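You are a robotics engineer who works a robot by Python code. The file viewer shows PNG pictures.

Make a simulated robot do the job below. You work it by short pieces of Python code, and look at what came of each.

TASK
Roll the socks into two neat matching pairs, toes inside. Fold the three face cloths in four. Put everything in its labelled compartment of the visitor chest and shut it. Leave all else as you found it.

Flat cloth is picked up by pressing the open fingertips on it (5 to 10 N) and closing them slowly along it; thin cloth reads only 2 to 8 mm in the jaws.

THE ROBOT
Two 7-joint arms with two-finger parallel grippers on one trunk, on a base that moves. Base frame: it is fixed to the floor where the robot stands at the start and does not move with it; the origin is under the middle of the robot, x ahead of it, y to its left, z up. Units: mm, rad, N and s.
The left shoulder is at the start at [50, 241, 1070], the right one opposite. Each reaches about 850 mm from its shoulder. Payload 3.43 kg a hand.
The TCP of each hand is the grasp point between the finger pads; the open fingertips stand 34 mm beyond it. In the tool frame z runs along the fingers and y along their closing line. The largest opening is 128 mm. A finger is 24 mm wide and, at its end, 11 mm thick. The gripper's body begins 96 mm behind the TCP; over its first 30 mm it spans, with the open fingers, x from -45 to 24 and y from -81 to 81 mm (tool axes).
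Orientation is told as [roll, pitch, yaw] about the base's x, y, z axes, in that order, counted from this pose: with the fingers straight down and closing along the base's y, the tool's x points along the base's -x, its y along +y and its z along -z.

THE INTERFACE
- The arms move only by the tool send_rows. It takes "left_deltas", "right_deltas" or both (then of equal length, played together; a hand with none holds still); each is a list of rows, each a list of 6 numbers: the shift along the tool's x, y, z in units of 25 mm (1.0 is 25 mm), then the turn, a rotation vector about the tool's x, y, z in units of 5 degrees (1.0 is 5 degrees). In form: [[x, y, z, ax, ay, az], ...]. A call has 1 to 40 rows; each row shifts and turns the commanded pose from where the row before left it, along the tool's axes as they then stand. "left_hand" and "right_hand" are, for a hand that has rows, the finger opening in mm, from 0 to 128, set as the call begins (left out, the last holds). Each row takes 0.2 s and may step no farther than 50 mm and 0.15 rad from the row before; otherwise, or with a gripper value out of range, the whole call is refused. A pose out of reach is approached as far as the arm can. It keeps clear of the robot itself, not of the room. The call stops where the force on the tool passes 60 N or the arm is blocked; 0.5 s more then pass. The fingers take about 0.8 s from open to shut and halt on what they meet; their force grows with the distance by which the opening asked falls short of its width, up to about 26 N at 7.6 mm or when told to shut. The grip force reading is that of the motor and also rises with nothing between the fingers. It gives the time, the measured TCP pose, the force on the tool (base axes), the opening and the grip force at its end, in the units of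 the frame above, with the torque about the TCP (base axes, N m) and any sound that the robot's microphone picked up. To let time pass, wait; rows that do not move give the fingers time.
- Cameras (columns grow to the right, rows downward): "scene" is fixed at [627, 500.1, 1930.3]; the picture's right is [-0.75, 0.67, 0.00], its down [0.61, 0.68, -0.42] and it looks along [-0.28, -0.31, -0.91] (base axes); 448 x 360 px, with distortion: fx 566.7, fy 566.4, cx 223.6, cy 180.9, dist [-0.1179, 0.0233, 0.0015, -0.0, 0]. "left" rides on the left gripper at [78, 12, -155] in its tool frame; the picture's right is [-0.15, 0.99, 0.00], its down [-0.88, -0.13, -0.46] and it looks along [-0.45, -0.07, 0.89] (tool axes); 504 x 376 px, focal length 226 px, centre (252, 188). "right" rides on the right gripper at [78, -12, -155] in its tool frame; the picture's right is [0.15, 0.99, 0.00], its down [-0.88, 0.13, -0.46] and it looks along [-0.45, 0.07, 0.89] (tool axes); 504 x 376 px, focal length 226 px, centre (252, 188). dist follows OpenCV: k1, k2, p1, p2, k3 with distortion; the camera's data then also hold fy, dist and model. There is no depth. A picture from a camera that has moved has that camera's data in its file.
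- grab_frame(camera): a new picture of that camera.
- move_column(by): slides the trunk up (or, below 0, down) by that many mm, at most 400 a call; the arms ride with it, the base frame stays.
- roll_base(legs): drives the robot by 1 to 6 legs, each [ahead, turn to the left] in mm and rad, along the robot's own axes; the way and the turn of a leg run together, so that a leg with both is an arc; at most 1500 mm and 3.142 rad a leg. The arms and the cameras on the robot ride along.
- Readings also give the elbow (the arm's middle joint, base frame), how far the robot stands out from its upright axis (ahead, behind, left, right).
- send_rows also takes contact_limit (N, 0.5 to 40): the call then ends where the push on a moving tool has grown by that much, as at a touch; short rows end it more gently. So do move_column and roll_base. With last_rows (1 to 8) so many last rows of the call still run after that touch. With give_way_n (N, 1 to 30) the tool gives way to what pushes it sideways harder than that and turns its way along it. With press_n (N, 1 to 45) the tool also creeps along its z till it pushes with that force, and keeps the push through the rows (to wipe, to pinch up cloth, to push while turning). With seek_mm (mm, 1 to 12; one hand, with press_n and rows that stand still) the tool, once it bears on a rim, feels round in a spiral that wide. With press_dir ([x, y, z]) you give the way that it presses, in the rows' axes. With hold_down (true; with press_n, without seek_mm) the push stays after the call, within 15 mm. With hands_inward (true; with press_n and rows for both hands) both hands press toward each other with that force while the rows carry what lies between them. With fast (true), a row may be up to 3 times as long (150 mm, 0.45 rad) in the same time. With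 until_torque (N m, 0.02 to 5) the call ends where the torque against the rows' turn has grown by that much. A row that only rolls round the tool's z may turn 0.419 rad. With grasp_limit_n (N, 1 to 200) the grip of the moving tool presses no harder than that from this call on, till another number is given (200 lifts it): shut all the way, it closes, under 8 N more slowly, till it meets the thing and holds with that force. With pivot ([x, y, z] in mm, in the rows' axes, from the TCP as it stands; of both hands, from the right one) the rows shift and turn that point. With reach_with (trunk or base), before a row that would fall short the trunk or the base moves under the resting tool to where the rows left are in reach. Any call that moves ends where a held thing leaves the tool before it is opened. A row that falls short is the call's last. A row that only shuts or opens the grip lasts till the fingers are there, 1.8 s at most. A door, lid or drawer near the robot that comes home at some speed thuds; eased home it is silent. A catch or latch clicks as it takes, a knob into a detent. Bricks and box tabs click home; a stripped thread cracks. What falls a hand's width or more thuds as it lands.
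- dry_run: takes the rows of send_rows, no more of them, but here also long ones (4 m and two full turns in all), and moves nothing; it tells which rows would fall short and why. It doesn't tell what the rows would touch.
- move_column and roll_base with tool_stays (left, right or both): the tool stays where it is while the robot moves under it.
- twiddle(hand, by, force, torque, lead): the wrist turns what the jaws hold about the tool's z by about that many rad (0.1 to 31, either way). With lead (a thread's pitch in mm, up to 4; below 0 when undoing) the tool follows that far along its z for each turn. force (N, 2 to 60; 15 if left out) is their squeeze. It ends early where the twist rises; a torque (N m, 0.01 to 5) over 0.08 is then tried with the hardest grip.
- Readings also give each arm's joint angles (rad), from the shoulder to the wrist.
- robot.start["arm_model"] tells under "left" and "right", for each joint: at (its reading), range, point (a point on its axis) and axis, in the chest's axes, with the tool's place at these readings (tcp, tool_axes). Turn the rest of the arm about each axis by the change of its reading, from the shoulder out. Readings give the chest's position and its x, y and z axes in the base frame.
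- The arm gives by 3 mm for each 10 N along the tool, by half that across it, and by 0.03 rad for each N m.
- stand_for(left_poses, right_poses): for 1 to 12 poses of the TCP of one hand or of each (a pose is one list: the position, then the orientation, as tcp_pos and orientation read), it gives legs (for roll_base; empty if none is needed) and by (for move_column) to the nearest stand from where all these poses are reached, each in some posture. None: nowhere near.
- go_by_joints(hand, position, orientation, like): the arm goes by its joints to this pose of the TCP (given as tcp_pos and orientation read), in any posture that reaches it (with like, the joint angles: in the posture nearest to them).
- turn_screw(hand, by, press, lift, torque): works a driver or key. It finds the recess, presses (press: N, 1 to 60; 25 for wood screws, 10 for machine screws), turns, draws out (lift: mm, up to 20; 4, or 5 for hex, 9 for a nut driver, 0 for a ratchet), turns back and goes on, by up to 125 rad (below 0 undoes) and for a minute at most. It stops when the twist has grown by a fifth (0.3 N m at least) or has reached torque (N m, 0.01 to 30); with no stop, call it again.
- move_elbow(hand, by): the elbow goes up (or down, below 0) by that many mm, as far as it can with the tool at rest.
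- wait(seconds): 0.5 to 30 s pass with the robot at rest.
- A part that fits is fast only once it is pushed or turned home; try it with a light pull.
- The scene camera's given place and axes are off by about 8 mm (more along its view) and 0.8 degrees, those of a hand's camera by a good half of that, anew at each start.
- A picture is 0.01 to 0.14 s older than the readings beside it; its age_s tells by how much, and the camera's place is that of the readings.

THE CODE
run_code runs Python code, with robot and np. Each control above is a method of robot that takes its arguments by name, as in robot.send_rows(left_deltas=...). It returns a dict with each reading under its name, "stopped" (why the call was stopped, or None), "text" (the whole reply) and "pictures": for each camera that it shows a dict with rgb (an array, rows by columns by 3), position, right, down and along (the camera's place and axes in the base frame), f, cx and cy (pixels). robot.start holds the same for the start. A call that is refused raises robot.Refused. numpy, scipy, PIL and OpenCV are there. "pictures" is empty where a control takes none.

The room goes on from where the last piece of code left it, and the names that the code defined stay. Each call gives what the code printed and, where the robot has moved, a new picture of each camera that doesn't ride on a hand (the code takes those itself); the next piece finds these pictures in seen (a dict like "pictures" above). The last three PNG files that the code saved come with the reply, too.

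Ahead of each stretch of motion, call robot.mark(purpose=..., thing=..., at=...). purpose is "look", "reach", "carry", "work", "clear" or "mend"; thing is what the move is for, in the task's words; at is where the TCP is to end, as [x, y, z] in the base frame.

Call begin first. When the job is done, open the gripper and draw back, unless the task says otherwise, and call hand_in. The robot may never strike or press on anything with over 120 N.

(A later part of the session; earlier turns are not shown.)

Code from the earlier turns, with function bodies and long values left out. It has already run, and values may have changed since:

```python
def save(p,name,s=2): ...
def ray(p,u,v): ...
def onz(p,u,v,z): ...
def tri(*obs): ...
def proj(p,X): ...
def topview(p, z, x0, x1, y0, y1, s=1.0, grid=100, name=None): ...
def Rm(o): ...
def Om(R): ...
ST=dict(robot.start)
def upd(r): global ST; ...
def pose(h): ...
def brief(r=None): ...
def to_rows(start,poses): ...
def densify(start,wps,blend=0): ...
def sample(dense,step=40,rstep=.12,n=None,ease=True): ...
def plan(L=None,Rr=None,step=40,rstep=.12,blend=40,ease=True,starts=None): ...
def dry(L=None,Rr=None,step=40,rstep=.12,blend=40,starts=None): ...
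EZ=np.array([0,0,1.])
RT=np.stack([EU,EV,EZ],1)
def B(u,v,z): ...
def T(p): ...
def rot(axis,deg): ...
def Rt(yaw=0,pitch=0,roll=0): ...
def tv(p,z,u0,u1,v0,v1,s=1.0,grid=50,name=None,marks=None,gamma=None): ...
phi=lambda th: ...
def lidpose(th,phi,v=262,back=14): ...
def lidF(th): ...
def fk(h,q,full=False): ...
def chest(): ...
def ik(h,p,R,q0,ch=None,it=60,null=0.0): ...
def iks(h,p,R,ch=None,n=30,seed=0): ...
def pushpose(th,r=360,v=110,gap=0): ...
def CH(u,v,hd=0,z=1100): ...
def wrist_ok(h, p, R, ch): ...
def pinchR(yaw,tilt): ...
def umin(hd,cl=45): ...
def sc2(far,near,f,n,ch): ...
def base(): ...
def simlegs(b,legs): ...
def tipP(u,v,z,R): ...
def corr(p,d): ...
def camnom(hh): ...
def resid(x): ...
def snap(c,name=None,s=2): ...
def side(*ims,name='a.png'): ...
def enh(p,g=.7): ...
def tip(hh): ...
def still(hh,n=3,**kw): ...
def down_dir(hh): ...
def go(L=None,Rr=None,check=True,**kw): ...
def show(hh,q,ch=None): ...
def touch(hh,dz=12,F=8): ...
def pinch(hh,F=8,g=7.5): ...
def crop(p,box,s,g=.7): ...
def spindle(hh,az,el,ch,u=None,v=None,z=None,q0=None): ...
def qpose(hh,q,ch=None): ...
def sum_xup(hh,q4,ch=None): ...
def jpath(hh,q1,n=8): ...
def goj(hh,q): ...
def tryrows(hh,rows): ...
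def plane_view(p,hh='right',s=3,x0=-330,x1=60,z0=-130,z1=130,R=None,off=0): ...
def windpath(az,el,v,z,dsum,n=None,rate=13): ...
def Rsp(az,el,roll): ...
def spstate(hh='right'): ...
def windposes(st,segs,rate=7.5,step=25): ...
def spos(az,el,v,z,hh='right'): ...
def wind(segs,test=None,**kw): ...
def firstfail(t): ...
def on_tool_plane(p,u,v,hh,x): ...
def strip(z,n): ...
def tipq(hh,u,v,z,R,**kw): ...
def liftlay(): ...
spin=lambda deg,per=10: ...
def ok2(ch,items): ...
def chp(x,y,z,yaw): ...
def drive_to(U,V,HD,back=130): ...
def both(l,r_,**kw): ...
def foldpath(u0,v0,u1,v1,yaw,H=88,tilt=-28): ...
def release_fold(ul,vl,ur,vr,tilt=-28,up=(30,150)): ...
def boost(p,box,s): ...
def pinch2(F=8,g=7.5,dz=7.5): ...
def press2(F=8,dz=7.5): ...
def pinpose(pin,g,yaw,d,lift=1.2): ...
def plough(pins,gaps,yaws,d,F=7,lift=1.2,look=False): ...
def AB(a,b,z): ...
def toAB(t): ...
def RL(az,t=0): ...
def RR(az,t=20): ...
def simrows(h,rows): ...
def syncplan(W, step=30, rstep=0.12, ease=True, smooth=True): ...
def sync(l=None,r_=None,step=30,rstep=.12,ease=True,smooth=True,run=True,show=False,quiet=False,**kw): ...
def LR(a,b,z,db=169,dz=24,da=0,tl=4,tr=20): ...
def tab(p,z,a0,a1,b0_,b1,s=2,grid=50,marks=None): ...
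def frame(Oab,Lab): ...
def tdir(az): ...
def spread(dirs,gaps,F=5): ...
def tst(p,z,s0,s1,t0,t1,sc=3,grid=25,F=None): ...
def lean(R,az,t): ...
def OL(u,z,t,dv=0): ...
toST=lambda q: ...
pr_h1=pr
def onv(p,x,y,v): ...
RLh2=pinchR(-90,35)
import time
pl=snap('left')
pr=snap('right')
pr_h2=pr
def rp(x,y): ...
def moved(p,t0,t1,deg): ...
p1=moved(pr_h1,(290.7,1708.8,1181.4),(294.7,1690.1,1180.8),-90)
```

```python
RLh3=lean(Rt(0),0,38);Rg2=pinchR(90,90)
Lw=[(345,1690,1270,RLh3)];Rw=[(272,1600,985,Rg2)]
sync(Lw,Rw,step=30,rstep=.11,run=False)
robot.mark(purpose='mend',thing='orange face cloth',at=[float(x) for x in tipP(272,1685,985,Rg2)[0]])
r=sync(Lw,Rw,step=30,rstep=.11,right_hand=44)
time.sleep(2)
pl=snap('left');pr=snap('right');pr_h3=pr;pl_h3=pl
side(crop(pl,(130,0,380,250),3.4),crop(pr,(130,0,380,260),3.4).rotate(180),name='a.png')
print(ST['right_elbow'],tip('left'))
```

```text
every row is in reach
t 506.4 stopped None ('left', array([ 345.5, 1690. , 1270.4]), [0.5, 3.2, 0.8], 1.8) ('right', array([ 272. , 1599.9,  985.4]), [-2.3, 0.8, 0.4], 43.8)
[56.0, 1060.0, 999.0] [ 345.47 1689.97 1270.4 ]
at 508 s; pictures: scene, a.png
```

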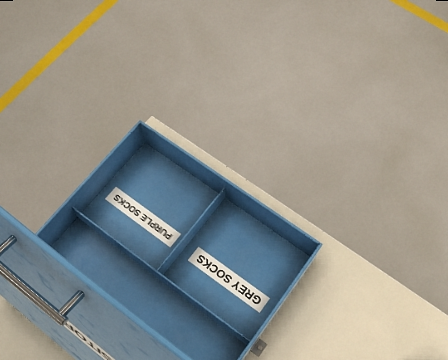

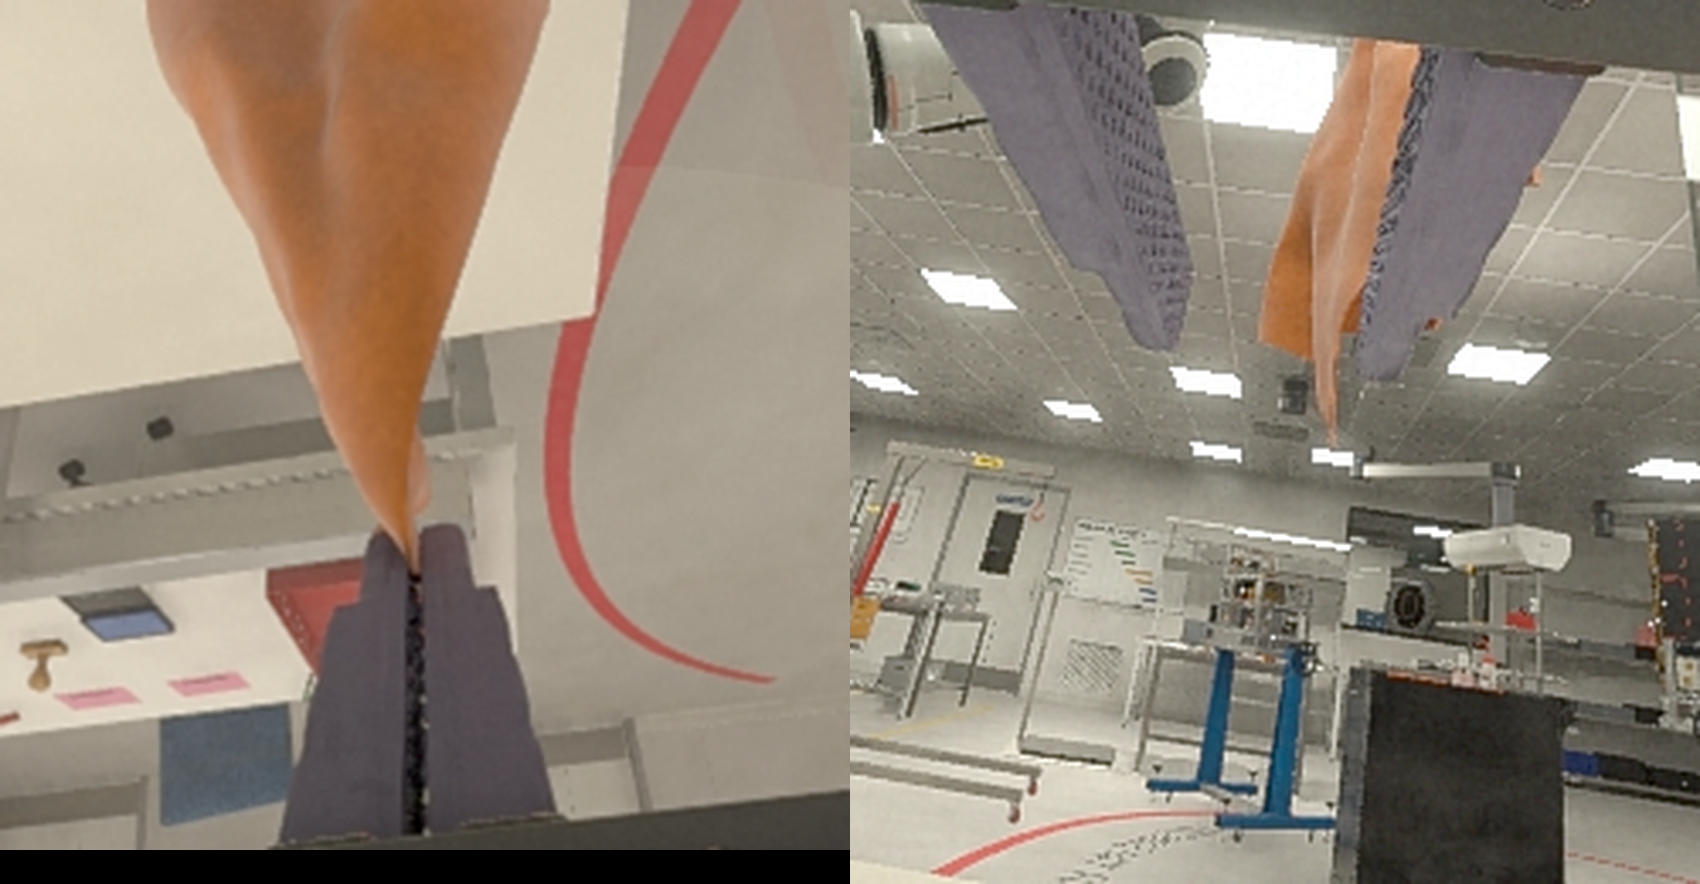

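```python
t3=(345.5,1690,1270.4)
p2=moved(pr_h2,(294.7,1690.1,1180.8),t3,90);p1=moved(pr_h1,(290.7,1708.8,1181.4),t3,0)
x,e=tri((p2,*rp(1262,503)),(pr_h3,*rp(1335,450)));print(T(x).round(1),e)
x,e=tri((p1,*rp(1137,517)),(pr_h3,*rp(1335,450)));print(T(x).round(1),e)
for v in (1650,1670,1690): print(onv(pr_h3,*rp(1335,450),v).round(1),onv(pr_h3,*rp(1320,380),v-15).round(1))
# outline near Z from the face-on view, put on the plane of the flap
def onu(p,x,y,u):
    o,d=ray(p,x,y);o=T(o);d=RT.T@d;return o+d*(u-o[0])/d[0]
for q in[(1262,503),(1235,440),(1163,322),(1340,458),(1410,415)]: print(onu(p2,*rp(*q),283).round())
```

```text
[ 295.1 1670.5  971.6] [1.4, 1.4]
[ 288.  1660.7  971.6] [7.9, 7.9]
[ 294.6 1650.   965.6] [ 287.3 1635.   982.1]
[ 295.4 1670.   970.1] [ 287.5 1655.   988.4]
[ 296.2 1690.   974.6] [ 287.7 1675.   994.7]
[ 283. 1670.  970.]
[ 283. 1652. 1000.]
[ 283. 1606. 1055.]
[ 283. 1706.  998.]
[ 283. 1739. 1024.]
at 508 s; pictures: none, as the robot has not moved
```

```python
r=sync(None,[(286,1640,987,Rg2),(288,1687,987,Rg2)],step=20)
pr=snap('right');I1=crop(pr,(190,110,320,240),6,.9).rotate(180)
r=still('right',2,right_hand=0);print(ST['right_finger_gap'],ST['right_gripper_force'])
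pr=snap('right')
side(I1,crop(pr,(190,110,320,240),6,.9).rotate(180),name='a.png')
```

```text
t 511.5 stopped None ('right', array([ 288.2, 1687.7,  986.6]), [-1.6, -0.3, -1.4], 43.8)
2.1 25.9
at 513 s; pictures: scene, a.png
```

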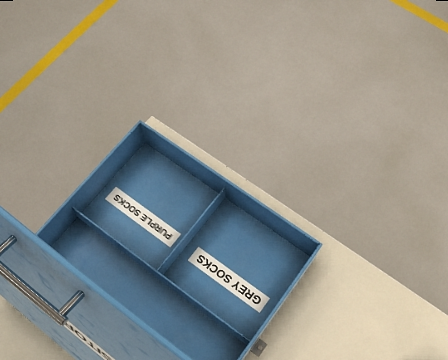

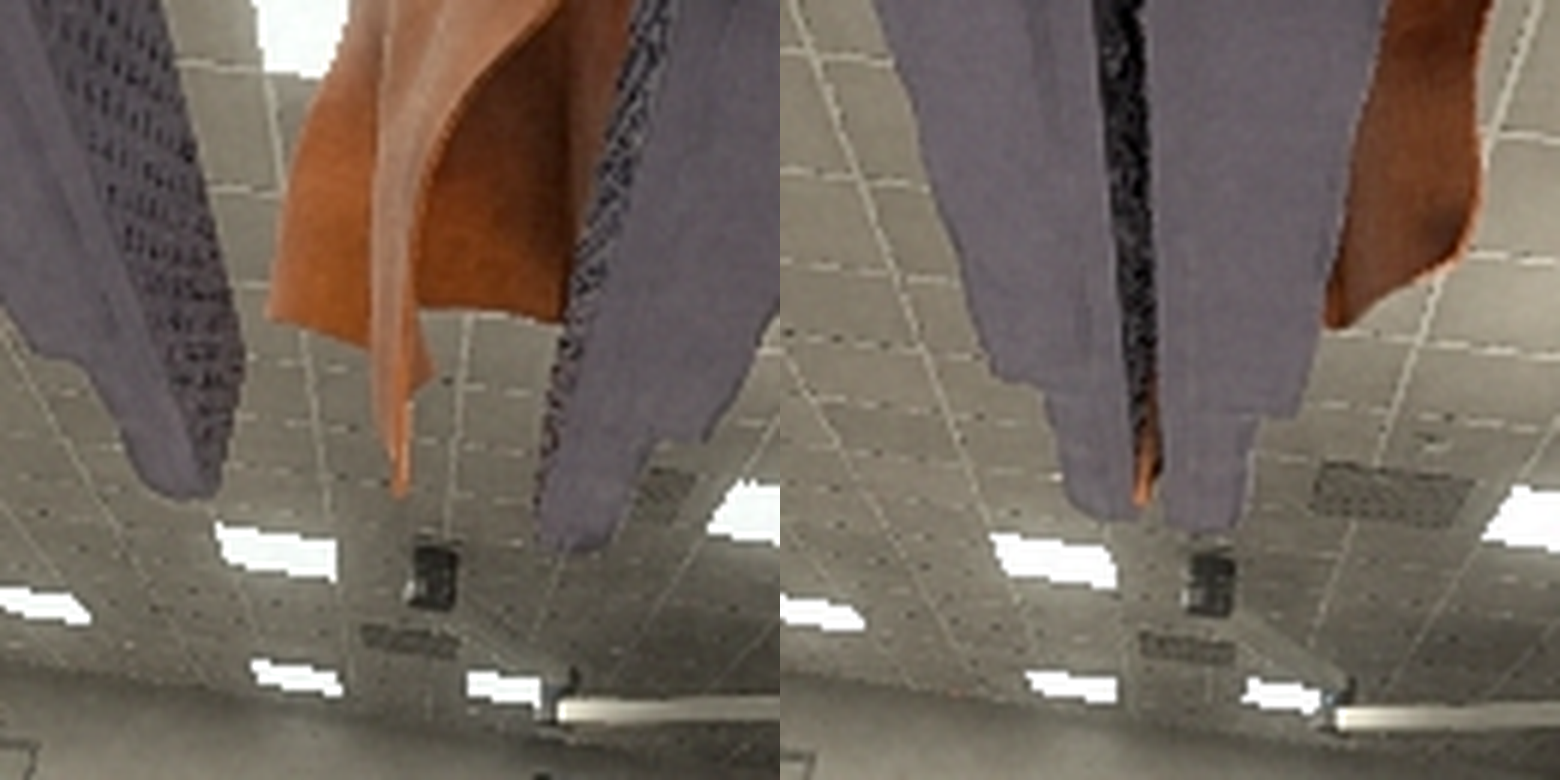

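```python
RRh=pinchR(130,-30)
Lw=[(335,1770,1200,pinchR(-25,42)),(290,1790,1090,pinchR(-50,52)),(262,1765,1020,pinchR(-62,62))]
Rw=[(300,1620,1060,pinchR(95,52)),(325,1585,1160,pinchR(110,10)),(345,1570,1215,RRh)]
sync(Lw,Rw,step=30,rstep=.13,run=False,show=True)
```

```text
[[ 345. 1700. 1265.  289. 1680.  993.  278.]
 [ 344. 1719. 1253.  291. 1665. 1006.  259.]
 [ 343. 1737. 1241.  293. 1651. 1019.  243.]
 [ 340. 1752. 1227.  295. 1639. 1033.  230.]
 [ 338. 1763. 1213.  297. 1628. 1047.  218.]
 [ 335. 1770. 1199.  300. 1619. 1061.  207.]
 [ 330. 1775. 1183.  303. 1612. 1077.  197.]
 [ 323. 1780. 1164.  307. 1605. 1094.  189.]
 [ 315. 1784. 1145.  312. 1599. 1111.  188.]
 [ 306. 1787. 1126.  316. 1594. 1128.  193.]
 [ 298. 1789. 1109.  320. 1590. 1144.  204.]
 [ 291. 1790. 1093.  324. 1586. 1158.  217.]
 [ 286. 1790. 1079.  328. 1582. 1169.  229.]
 [ 281. 1788. 1067.  331. 1579. 1179.  242.]
 [ 276. 1785. 1055.  334. 1576. 1189.  255.]
 [ 271. 1781. 1043.  338. 1574. 1198.  266.]
 [ 267. 1775. 1033.  341. 1572. 1206.  276.]
 [ 264. 1769. 1024.  344. 1570. 1212.  285.]
 [ 262. 1765. 1020.  345. 1570. 1215.  288.]]
every row is in reach
at 513 s; pictures: scene
```

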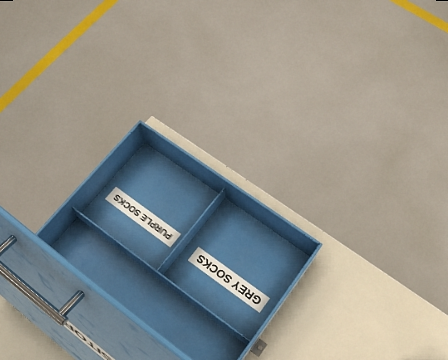

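```python
Lw[-1]=(272,1752,1028,pinchR(-62,62))
robot.mark(purpose='mend',thing='orange face cloth',at=[float(x) for x in tipP(*Rw[-1])[0]])
r=sync(Lw,Rw,step=30,rstep=.13)
pl=snap('left');I1=crop(pl,(130,0,380,260),3.4).rotate(180)
r=sync([(250,1760,1010,pinchR(-60,68)),(235,1735,975,pinchR(-58,72))],None,step=20,left_hand=50)
time.sleep(2.5)
pl=snap('left');pr=snap('right');pl_h4=pl;pr_h4=pr
side(I1,crop(pl,(130,0,380,260),3.4).rotate(180),name='a.png')
side(crop(pr,(100,0,400,300),3),name='b.png')
```

```text
t 517.4 stopped None ('left', array([ 272.3, 1752.5, 1027.7]), [2.6, 0.1, 1.9], 1.8) ('right', array([ 343.5, 1569.4, 1215.8]), [-0.3, 1.6, 0.3], 2.1)
t 518.8 stopped None ('left', array([ 235.4, 1734.6,  973.9]), [3.1, 1.1, 1.4], 49.5)
at 521 s; pictures: scene, a.png, b.png
```

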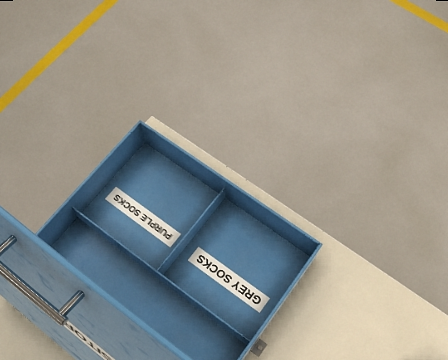

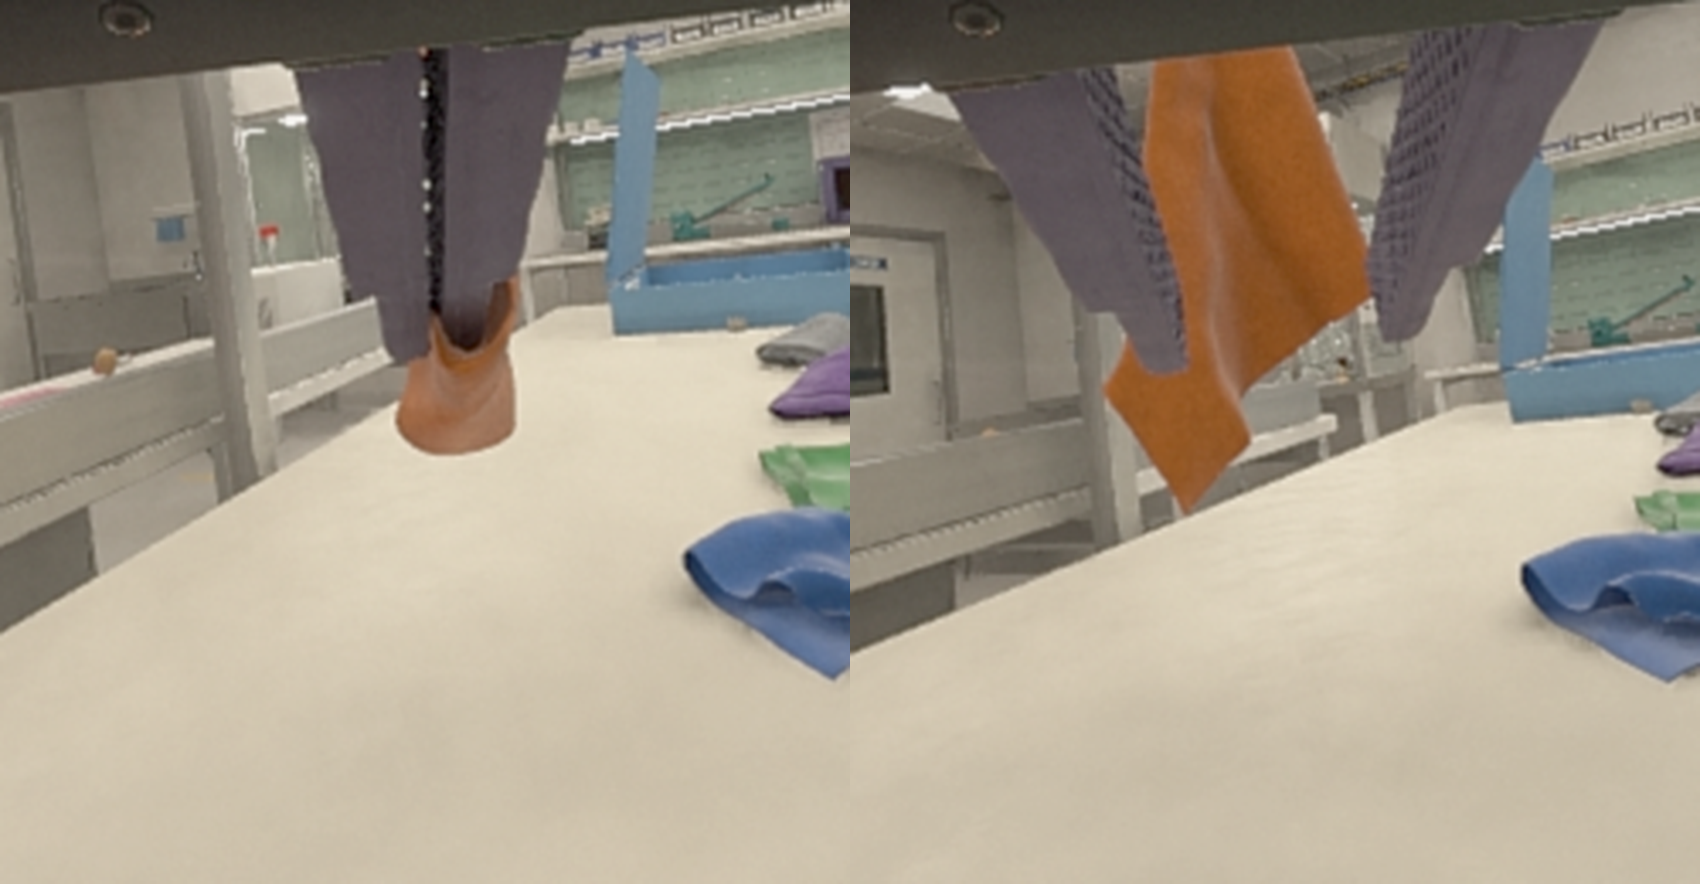

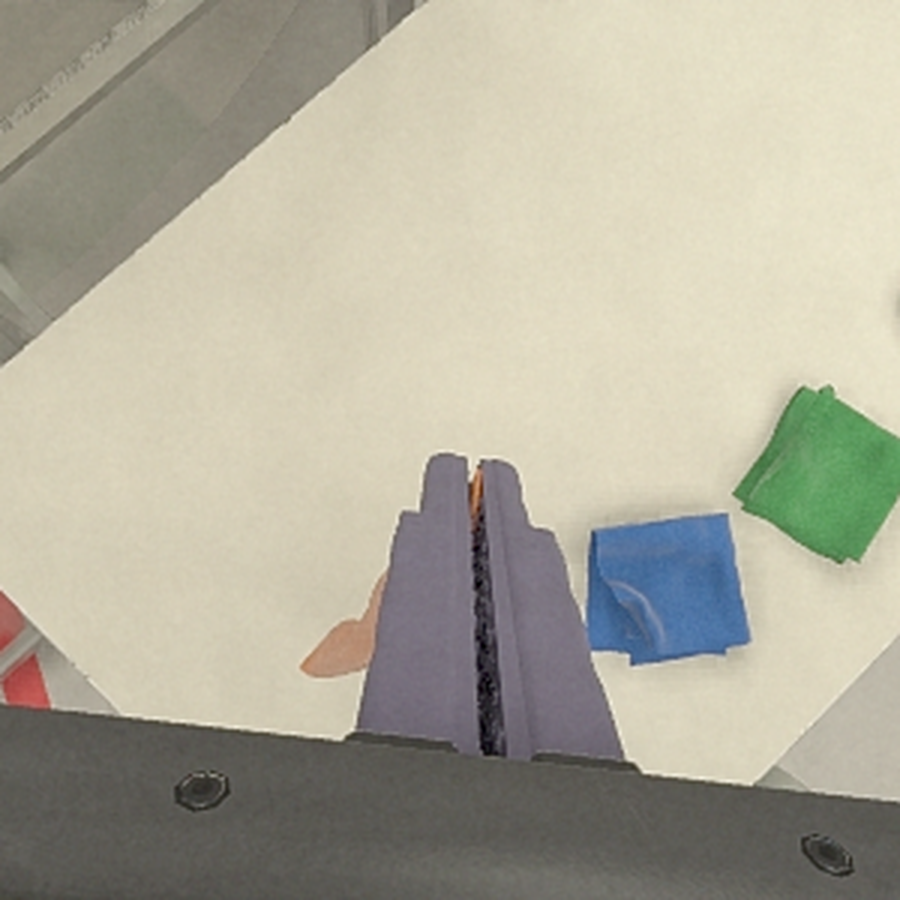

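```python
def near_axis(p,px,axis):
    o,d=ray(p,*px);o=T(o);d=RT.T@d;n=d[:2]/np.linalg.norm(d[:2]);return o+d*((np.array(axis)-o[:2])@n)/(d[:2]@n)
for nm,q in dict(X=(1372,291),Bc=(1187,513),bulge=(1105,385),b2=(1250,440),top=(1288,50),topL=(1158,62)).items(): print(nm,near_axis(pl_h4,rp(*q),(330,1588)).round())
x,e=tri((pl_h4,*rp(1105,385)),(pr_h4,201,222.7));print(T(x).round(),e)
for tp,yw,az in [((350,1540,1235),80,-18),((330,1520,1235),75,-23),((330,1520,1235),70,-28)]:
    sync([(tp[0]-150,tp[1]+85,1000,pinchR(az,85))],[(*tp,pinchR(yw,-30))],run=False)
```

```text
X [ 278. 1566.  991.]
Bc [ 366. 1616.  900.]
bulge [ 386. 1640.  963.]
b2 [ 340. 1595.  928.]
top [ 300. 1573. 1121.]
topL [ 358. 1608. 1123.]
[ 345. 1687.  963.] [1.4, 1.4]
left hand would fall short: row 5, 6, 7, 8 (row 5: joint 4 at its end (1 is at the shoulder); short by 9.0 mm and 0.052 rad; no clear posture reaches the last pose from here; it does with the base -100.0 mm ahead and 0.0 to the left; it does with the tool turned by [-0.017, 0.0, -0.262] rad about the base axes; with reach_with the robot looks for a place from which the rows are in reach)
right hand would fall short: row 3, 4, 5, 6, 7, 8, 9 (row 3: the arm would meet the robot's body; short by 3.0 mm and 0.07 rad; no clear posture reaches the last pose from here; it does with the base 200.0 mm ahead and 0.0 to the left; it does with the tool turned by [0.017, -0.454, 0.262] rad about the base axes; with reach_with the robot looks for a place from which the rows are in reach)
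left hand would fall short: row 5, 6, 7, 8, 9, 10 (row 5: joint 4 at its end (1 is at the shoulder); short by 5.0 mm and 0.017 rad; no clear posture reaches the last pose from here; it does with the base -100.0 mm ahead and 0.0 to the left; it does with the tool turned by [-0.052, 0.017, -0.524] rad about the base axes; with reach_with the robot looks for a place from which the rows are in reach)
right hand would fall short: row 4, 5, 6, 7, 8, 9, 10 (row 4: the arm would meet the robot's body; short by 5.0 mm and 0.105 rad; no clear posture reaches the last pose from here; it does with the base 200.0 mm ahead and 0.0 to the left; it does with the tool turned by [-0.035, -0.454, 0.262] rad about the base axes; with reach_with the robot looks for a place from which the rows are in reach)
left hand would fall short: row 7, 8, 9 (row 7: joint 4 at its end (1 is at the shoulder); short by 17.0 mm and 0.052 rad; no clear posture reaches the last pose from here; it does with the base -100.0 mm ahead and 0.0 to the left; it does with the tool turned by [-0.017, 0.0, -0.262] rad about the base axes; with reach_with the robot looks for a place from which the rows are in reach)
right hand would fall short: row 4, 5, 6, 7, 8, 9, 10, 11 (row 4: the arm would meet the robot's body; short by 5.0 mm and 0.105 rad; no clear posture reaches the last pose from here; it does with the base 200.0 mm ahead and 0.0 to the left; it does with the tool turned by [-0.07, -0.454, 0.262] rad about the base axes; with reach_with the robot looks for a place from which the rows are in reach)
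at 525 s; pictures: scene
```

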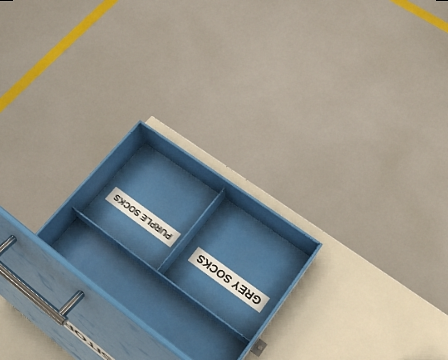

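```python
def ok(l=None,r_=None,**kw):
    W={h:w for h,w in(('left',l),('right',r_)) if w};t=robot.dry_run(**syncplan(W,**kw))['text']
    return 'OK' if 'every row is in reach' in t else t[:130]
for yw in (105,95,85):
    for tp in [(380,1510,1215),(350,1480,1215),(390,1470,1205),(350,1520,1200)]:
        print(yw,tp,ok(None,[(*tp,pinchR(yw,-30))]))
for az in (-15,-25,-35):
    for tp in [(230,1600,985),(290,1570,985),(300,1540,985)]:
        print(az,tp,ok([(*tp,pinchR(az,82))]))
```

```text
105 (380, 1510, 1215) right hand would fall short: row 4, 5 (row 4: the arm would meet the robot's body; short by 12.0 mm and 0.07 rad; no clear posture
105 (350, 1480, 1215) OK
105 (390, 1470, 1205) OK
105 (350, 1520, 1200) OK
95 (380, 1510, 1215) right hand would fall short: row 4, 5, 6, 7 (row 4: the arm would meet the robot's body; short by 11.0 mm and 0.087 rad; no clear 
95 (350, 1480, 1215) OK
95 (390, 1470, 1205) right hand would fall short: row 5, 6, 7 (row 5: the arm would meet the robot's body; short by 5.0 mm and 0.017 rad; no clear post
95 (350, 1520, 1200) right hand would fall short: row 5, 6, 7 (row 5: the arm would meet the robot's body; short by 7.0 mm and 0.087 rad; no clear post
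85 (380, 1510, 1215) right hand would fall short: row 3, 4, 5, 6, 7, 8 (row 3: the arm would meet the robot's body; short by 4.0 mm and 0.035 rad; no c
85 (350, 1480, 1215) right hand would fall short: row 5, 6, 7, 8 (row 5: the arm would meet the robot's body; short by 5.0 mm and 0.035 rad; no clear p
85 (390, 1470, 1205) right hand would fall short: row 4, 5, 6, 7, 8 (row 4: the arm would meet the robot's body; short by 3.0 mm and 0.017 rad; no clea
85 (350, 1520, 1200) right hand would fall short: row 4, 5, 6, 7, 8 (row 4: the arm would meet the robot's body; short by 6.0 mm and 0.087 rad; no clea
-15 (230, 1600, 985) left hand would fall short: row 7, 8 (row 7: the arm would meet the robot's body; short by 7.0 mm and 0.035 rad; the last pose is 
-15 (290, 1570, 985) OK
-15 (300, 1540, 985) OK
-25 (230, 1600, 985) OK
-25 (290, 1570, 985) OK
-25 (300, 1540, 985) OK
-35 (230, 1600, 985) OK
-35 (290, 1570, 985) OK
-35 (300, 1540, 985) OK
at 527 s; pictures: scene
```

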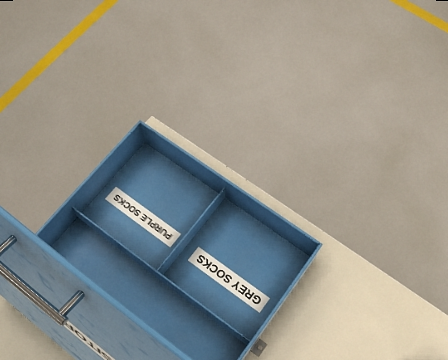

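```python
t4=tip('right').copy();RRh2=pinchR(100,-30);Rlg=pinchR(-25,82)
Lw=[(222,1660,985,pinchR(-38,78)),(232,1592,995,Rlg)];Rw=[(355,1515,1213,pinchR(115,-30)),(365,1478,1212,RRh2)]
print(ok(Lw,Rw))
robot.mark(purpose='mend',thing='orange face cloth',at=[float(x) for x in tipP(310,1553,995,Rlg)[0]])
r=sync(Lw,Rw,step=22,rstep=.08)
time.sleep(2.5)
pl=snap('left');pr=snap('right');pl_h5=pl;pr_h5=pr;t5=tip('right').copy()
side(crop(pr,(130,100,380,300),3.4),crop(pl,(130,0,380,260),3.4).rotate(180),name='a.png')
```

```text
OK
t 528.9 stopped None ('left', array([ 232. , 1592.4,  995.5]), [0.9, 2.1, 1.2], 49.5) ('right', array([ 364.8, 1477.9, 1211.4]), [0.0, 1.1, 1.2], 2.1)
at 531 s; pictures: scene, a.png
```

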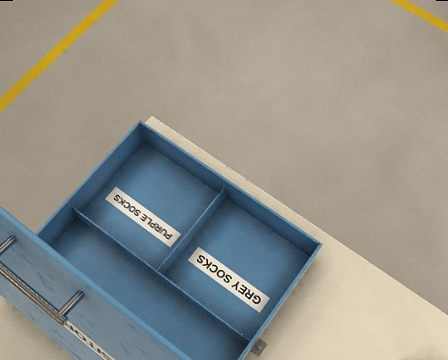

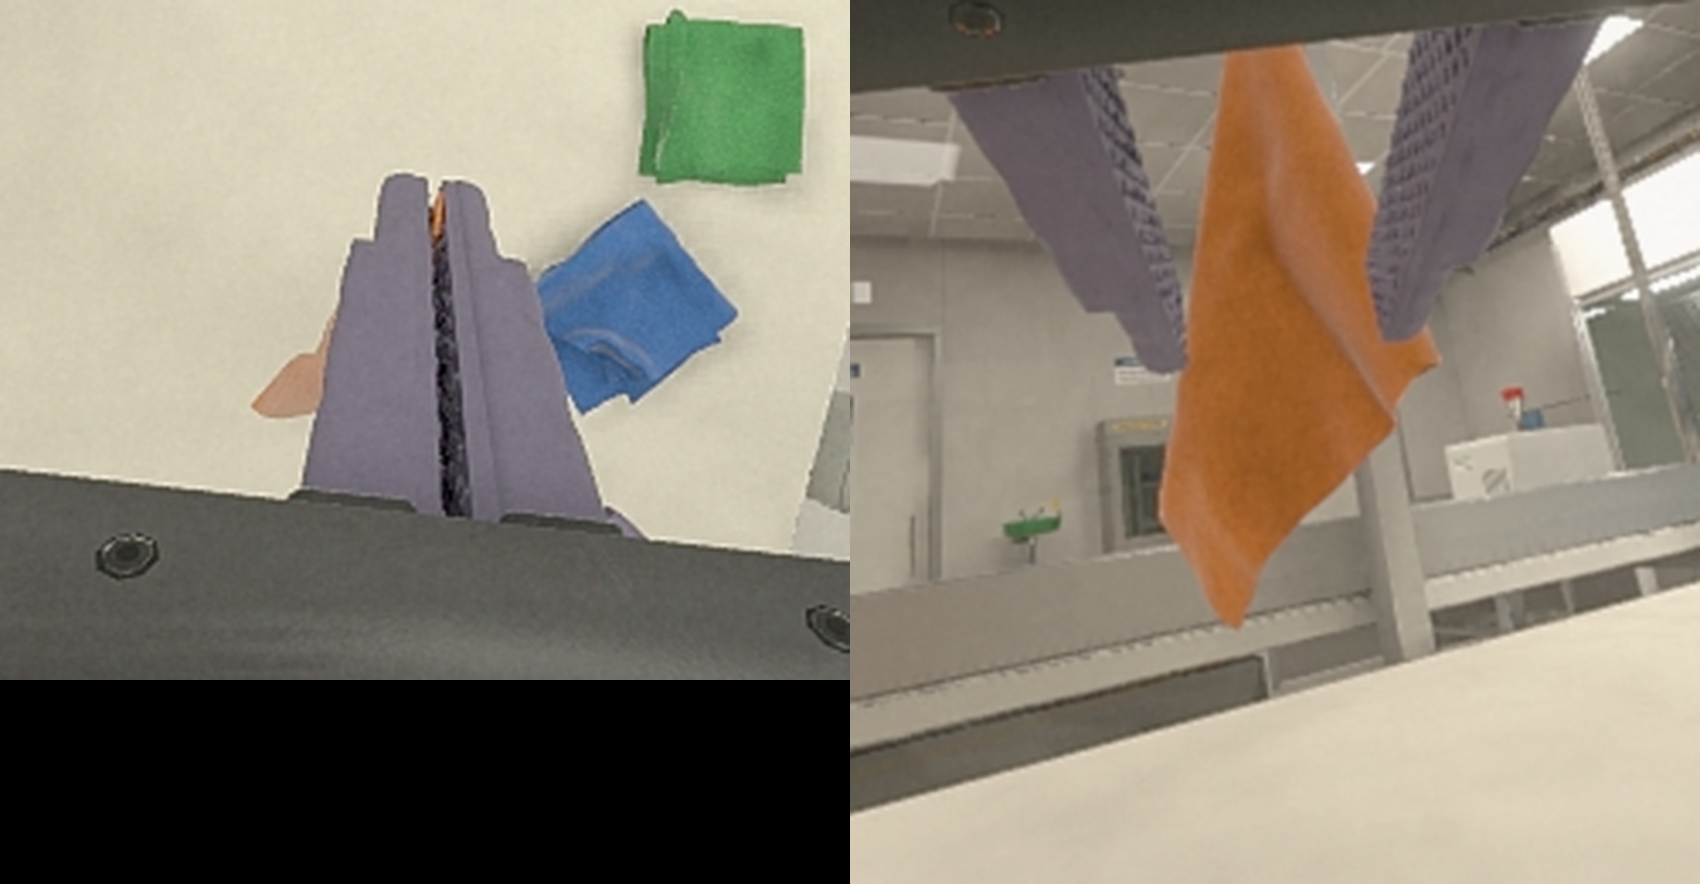

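```python
p4=moved(pl_h4,t4,t5,-30)
for nm,a_,b_ in [('X',(1372,291),(1440,362)),('B',(1187,513),(1238,628)),('bulge',(1105,385),(1161,510)),('kink',(1330,322),(1393,420)),('kink2',(1243,392),(1393,420)),('b2',(1250,440),(1258,565)),('b2b',(1250,440),(1393,420))]:
    x,e=tri((p4,*rp(*a_)),(pl_h5,*rp(*b_)));print(nm,T(x).round(),e)
side(crop(pl_h4,(200,95,320,255),5.5,.9).rotate(180),crop(pl_h5,(195,65,315,255),4.6,.9).rotate(180),name='a.png')
```

```text
X [ 303. 1485.  991.] [2.8, 2.8]
B [ 403. 1545.  901.] [0.7, 0.7]
bulge [ 426. 1568.  956.] [2.4, 2.4]
kink [ 328. 1495.  975.] [0.2, 0.2]
kink2 [ 375. 1465.  963.] [17.2, 17.2]
b2 [ 372. 1545.  927.] [0.8, 0.8]
b2b [ 371. 1472.  950.] [29.4, 29.4]
at 531 s; pictures: a.png
```

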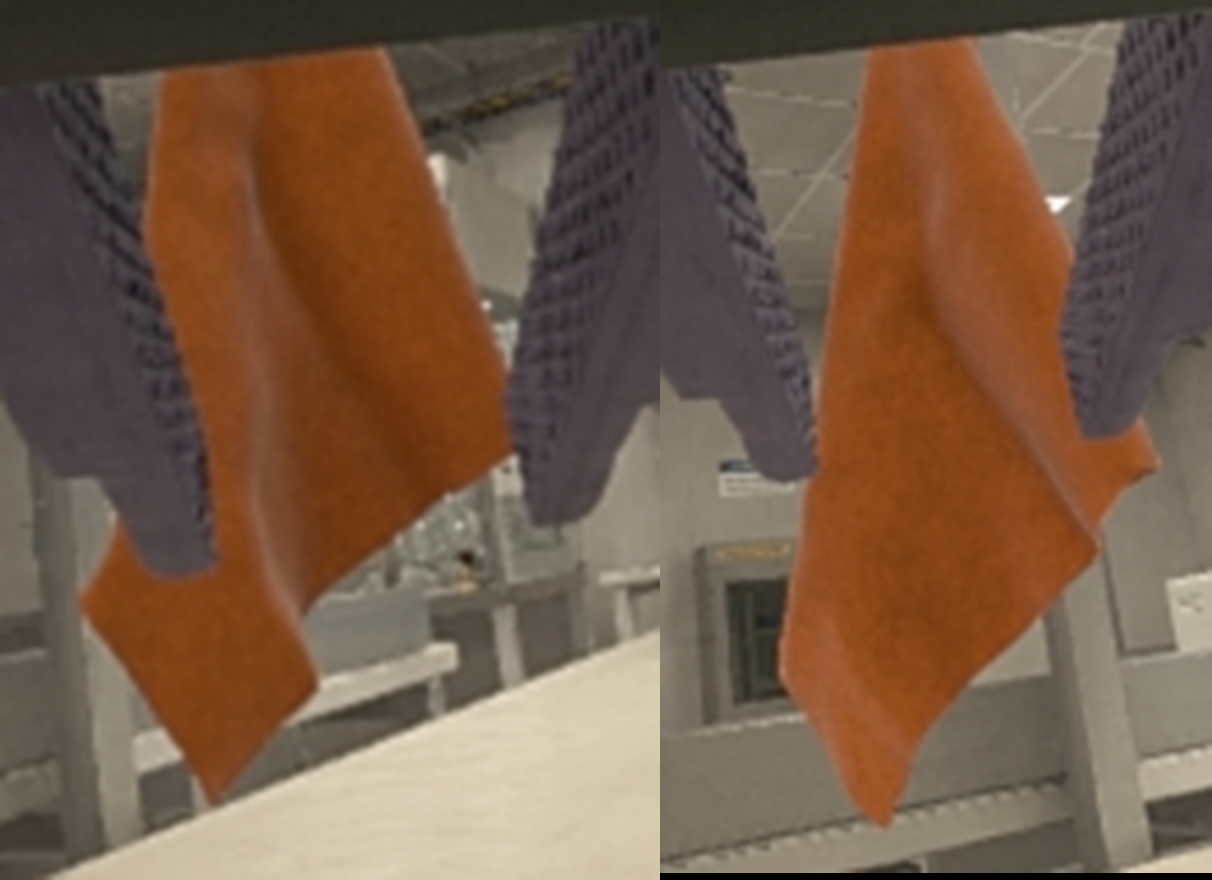

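```python
RRh3=pinchR(145,-30);Rlg=pinchR(-92,68)
Lw=[(235,1690,995,pinchR(-55,76)),(325,1735,990,Rlg)];Rw=[(358,1505,1213,pinchR(120,-30)),(350,1540,1215,RRh3)]
print(ok(Lw,Rw))
robot.mark(purpose='mend',thing='orange face cloth',at=[float(x) for x in tipP(330,1625,975,Rlg)[0]])
r=sync(Lw,Rw,step=25,rstep=.1,left_hand=70)
time.sleep(2.5)
pl=snap('left');pr=snap('right');pl_h6=pl;pr_h6=pr;t6=tip('right').copy()
p5=moved(pl_h5,t5,t6,45);p4=moved(pl_h4,t4,t6,15)
G_,e=tri((p4,*rp(1105,385)),(p5,*rp(1161,510)));B_,e=tri((p4,*rp(1187,513)),(p5,*rp(1238,628)))
print(T(G_),T(B_),proj(pl,[G_,B_])[0])
side(crop(pr,(130,100,380,300),3.4),crop(pl,(130,0,380,260),3.4).rotate(180),name='a.png')
```

```text
OK
t 535.9 stopped None ('left', array([ 324.3, 1734.9,  991.4]), [1.3, -1.1, 1.9], 69.6) ('right', array([ 350.2, 1541. , 1215.1]), [-0.7, 0.8, -0.5], 2.1)
[ 329.76 1648.15  959.96] [ 329.48 1615.08  904.28] [[259.7  143.5 ]
 [255.46 106.46]]
at 537 s; pictures: scene, a.png
```

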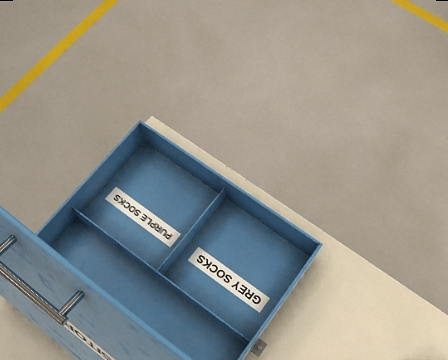

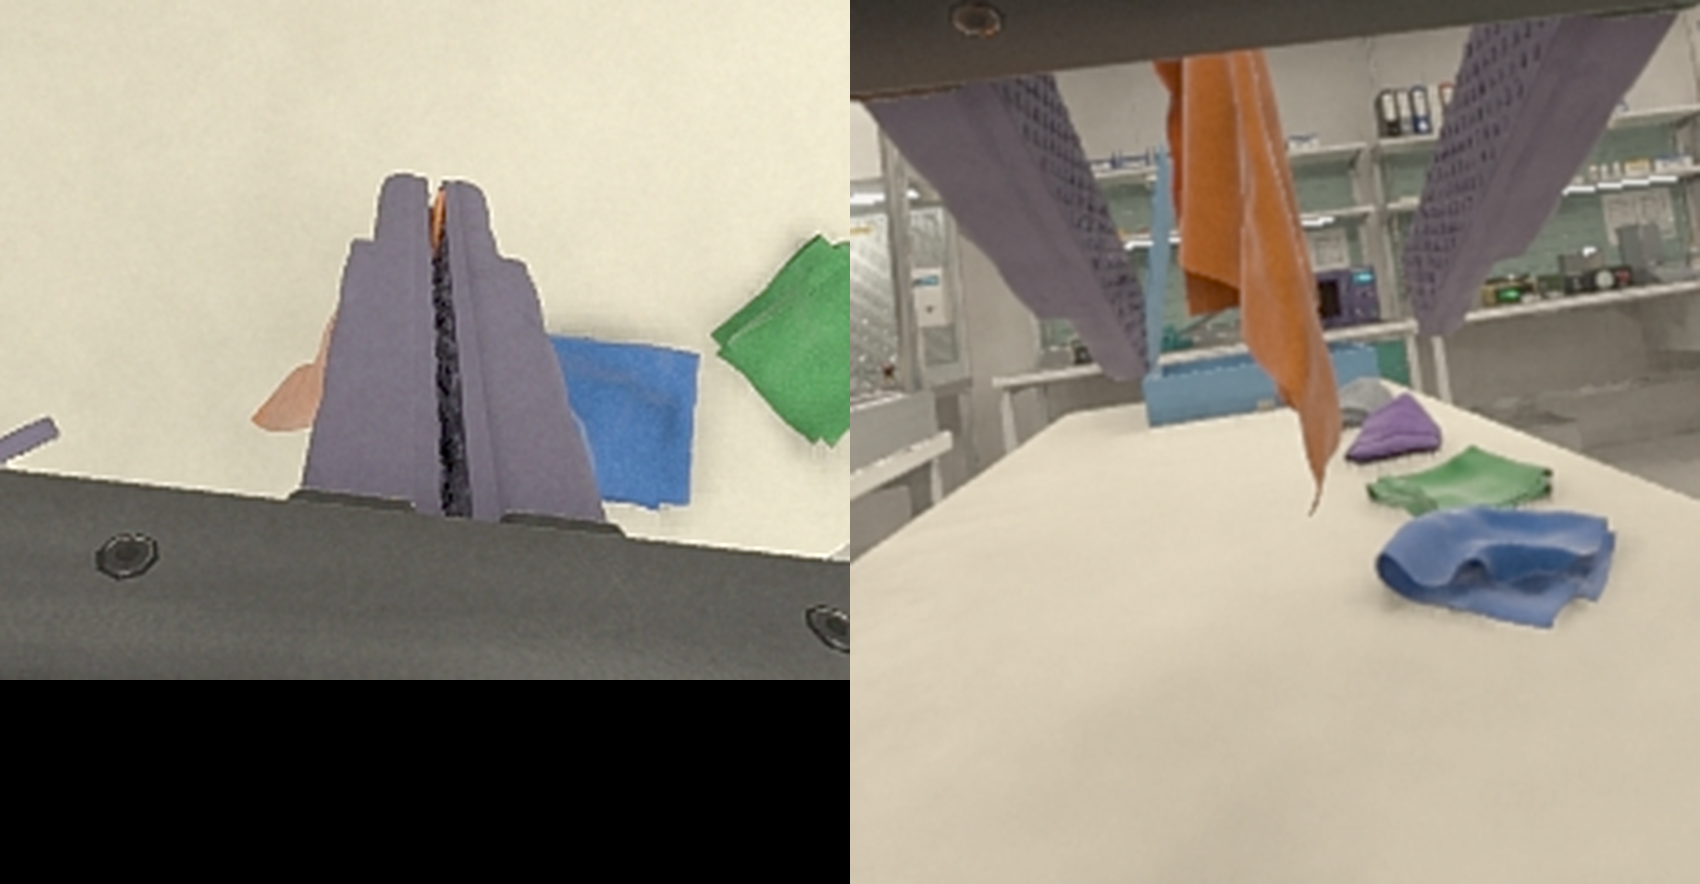

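```python
side(crop(pl,(225,100,305,250),6.5,.8).rotate(180),name='a.png')
for nm,q in dict(a=(1190,315),b=(1183,263),c=(1243,340),d=(1238,285),G=(1295,405),Bc=(1312,515)).items(): print(nm,[onv(pl,*rp(*q),v).round() for v in (1500,1550,1600,1650)])
```

```text
a [array([ 358., 1500.,  994.]), array([ 356., 1550.,  994.]), array([ 354., 1600.,  994.]), array([ 352., 1650.,  994.])]
b [array([ 358., 1500., 1024.]), array([ 356., 1550., 1021.]), array([ 354., 1600., 1017.]), array([ 352., 1650., 1014.])]
c [array([ 330., 1500.,  976.]), array([ 331., 1550.,  978.]), array([ 332., 1600.,  980.]), array([ 333., 1650.,  982.])]
d [array([ 328., 1500., 1008.]), array([ 330., 1550., 1006.]), array([ 331., 1600., 1004.]), array([ 332., 1650., 1003.])]
G [array([ 305., 1500.,  936.]), array([ 309., 1550.,  942.]), array([ 313., 1600.,  949.]), array([ 317., 1650.,  955.])]
Bc [array([ 304., 1500.,  874.]), array([ 308., 1550.,  887.]), array([ 312., 1600.,  901.]), array([ 316., 1650.,  914.])]
at 537 s; pictures: a.png
```

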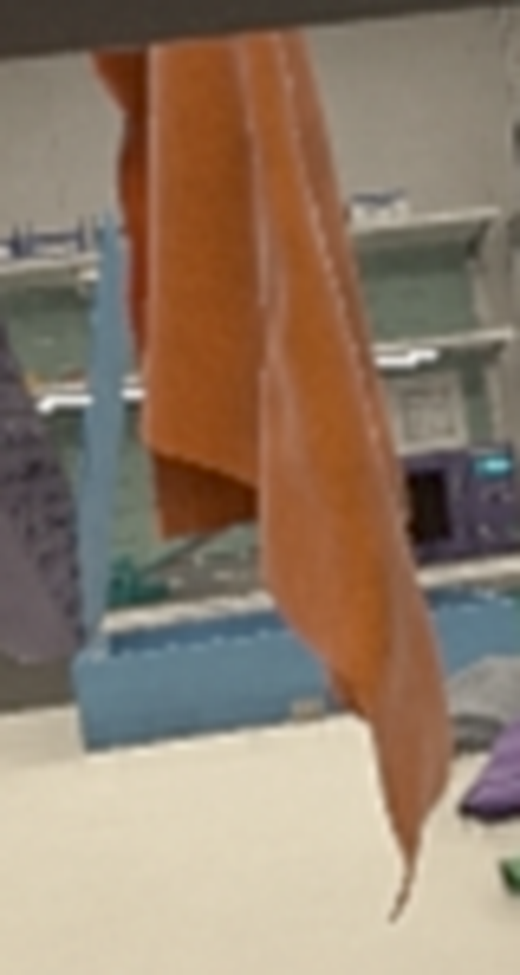

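```python
print(ST["right joints allow a turn about the tool's z of"],ST['right_joint angles'])
for yw in (190,200,210,220,230):
    for tp in [(330,1560,1215),(290,1580,1215),(330,1620,1215)]:
        print(yw,tp,ok(None,[(340,1550,1215,pinchR(170,-30)),(*tp,pinchR(yw,-30))]))
```

```text
[4.712, -1.396] [2.306, 0.058, -1.845, 1.215, 1.801, -1.698, -1.51]
190 (330, 1560, 1215) OK
190 (290, 1580, 1215) OK
190 (330, 1620, 1215) OK
200 (330, 1560, 1215) OK
200 (290, 1580, 1215) OK
200 (330, 1620, 1215) OK
210 (330, 1560, 1215) OK
210 (290, 1580, 1215) OK
210 (330, 1620, 1215) OK
220 (330, 1560, 1215) OK
220 (290, 1580, 1215) OK
220 (330, 1620, 1215) OK
230 (330, 1560, 1215) OK
230 (290, 1580, 1215) OK
230 (330, 1620, 1215) OK
at 537 s; pictures: scene
```

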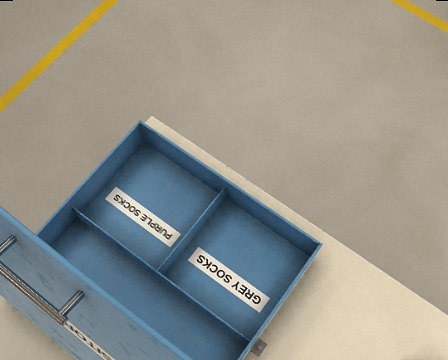

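```python
RRh4=pinchR(220,-30)
r=sync(None,[(325,1552,1215,pinchR(182,-30)),(298,1570,1215,RRh4)],step=25,rstep=.1)
time.sleep(2.5)
pl=snap('left');pr=snap('right');pl_h7=pl;pr_h7=pr;t7=tip('right').copy()
side(crop(pr,(130,100,380,300),3.4),crop(pl,(130,0,380,260),3.4).rotate(180),name='a.png')
side(crop(pl,(215,90,345,250),6,.8).rotate(180),name='b.png')
```

```text
t 540.5 stopped None ('right', array([ 298. , 1569.8, 1215.1]), [-0.1, 2.1, -1.5], 2.1)
at 543 s; pictures: scene, a.png, b.png
```

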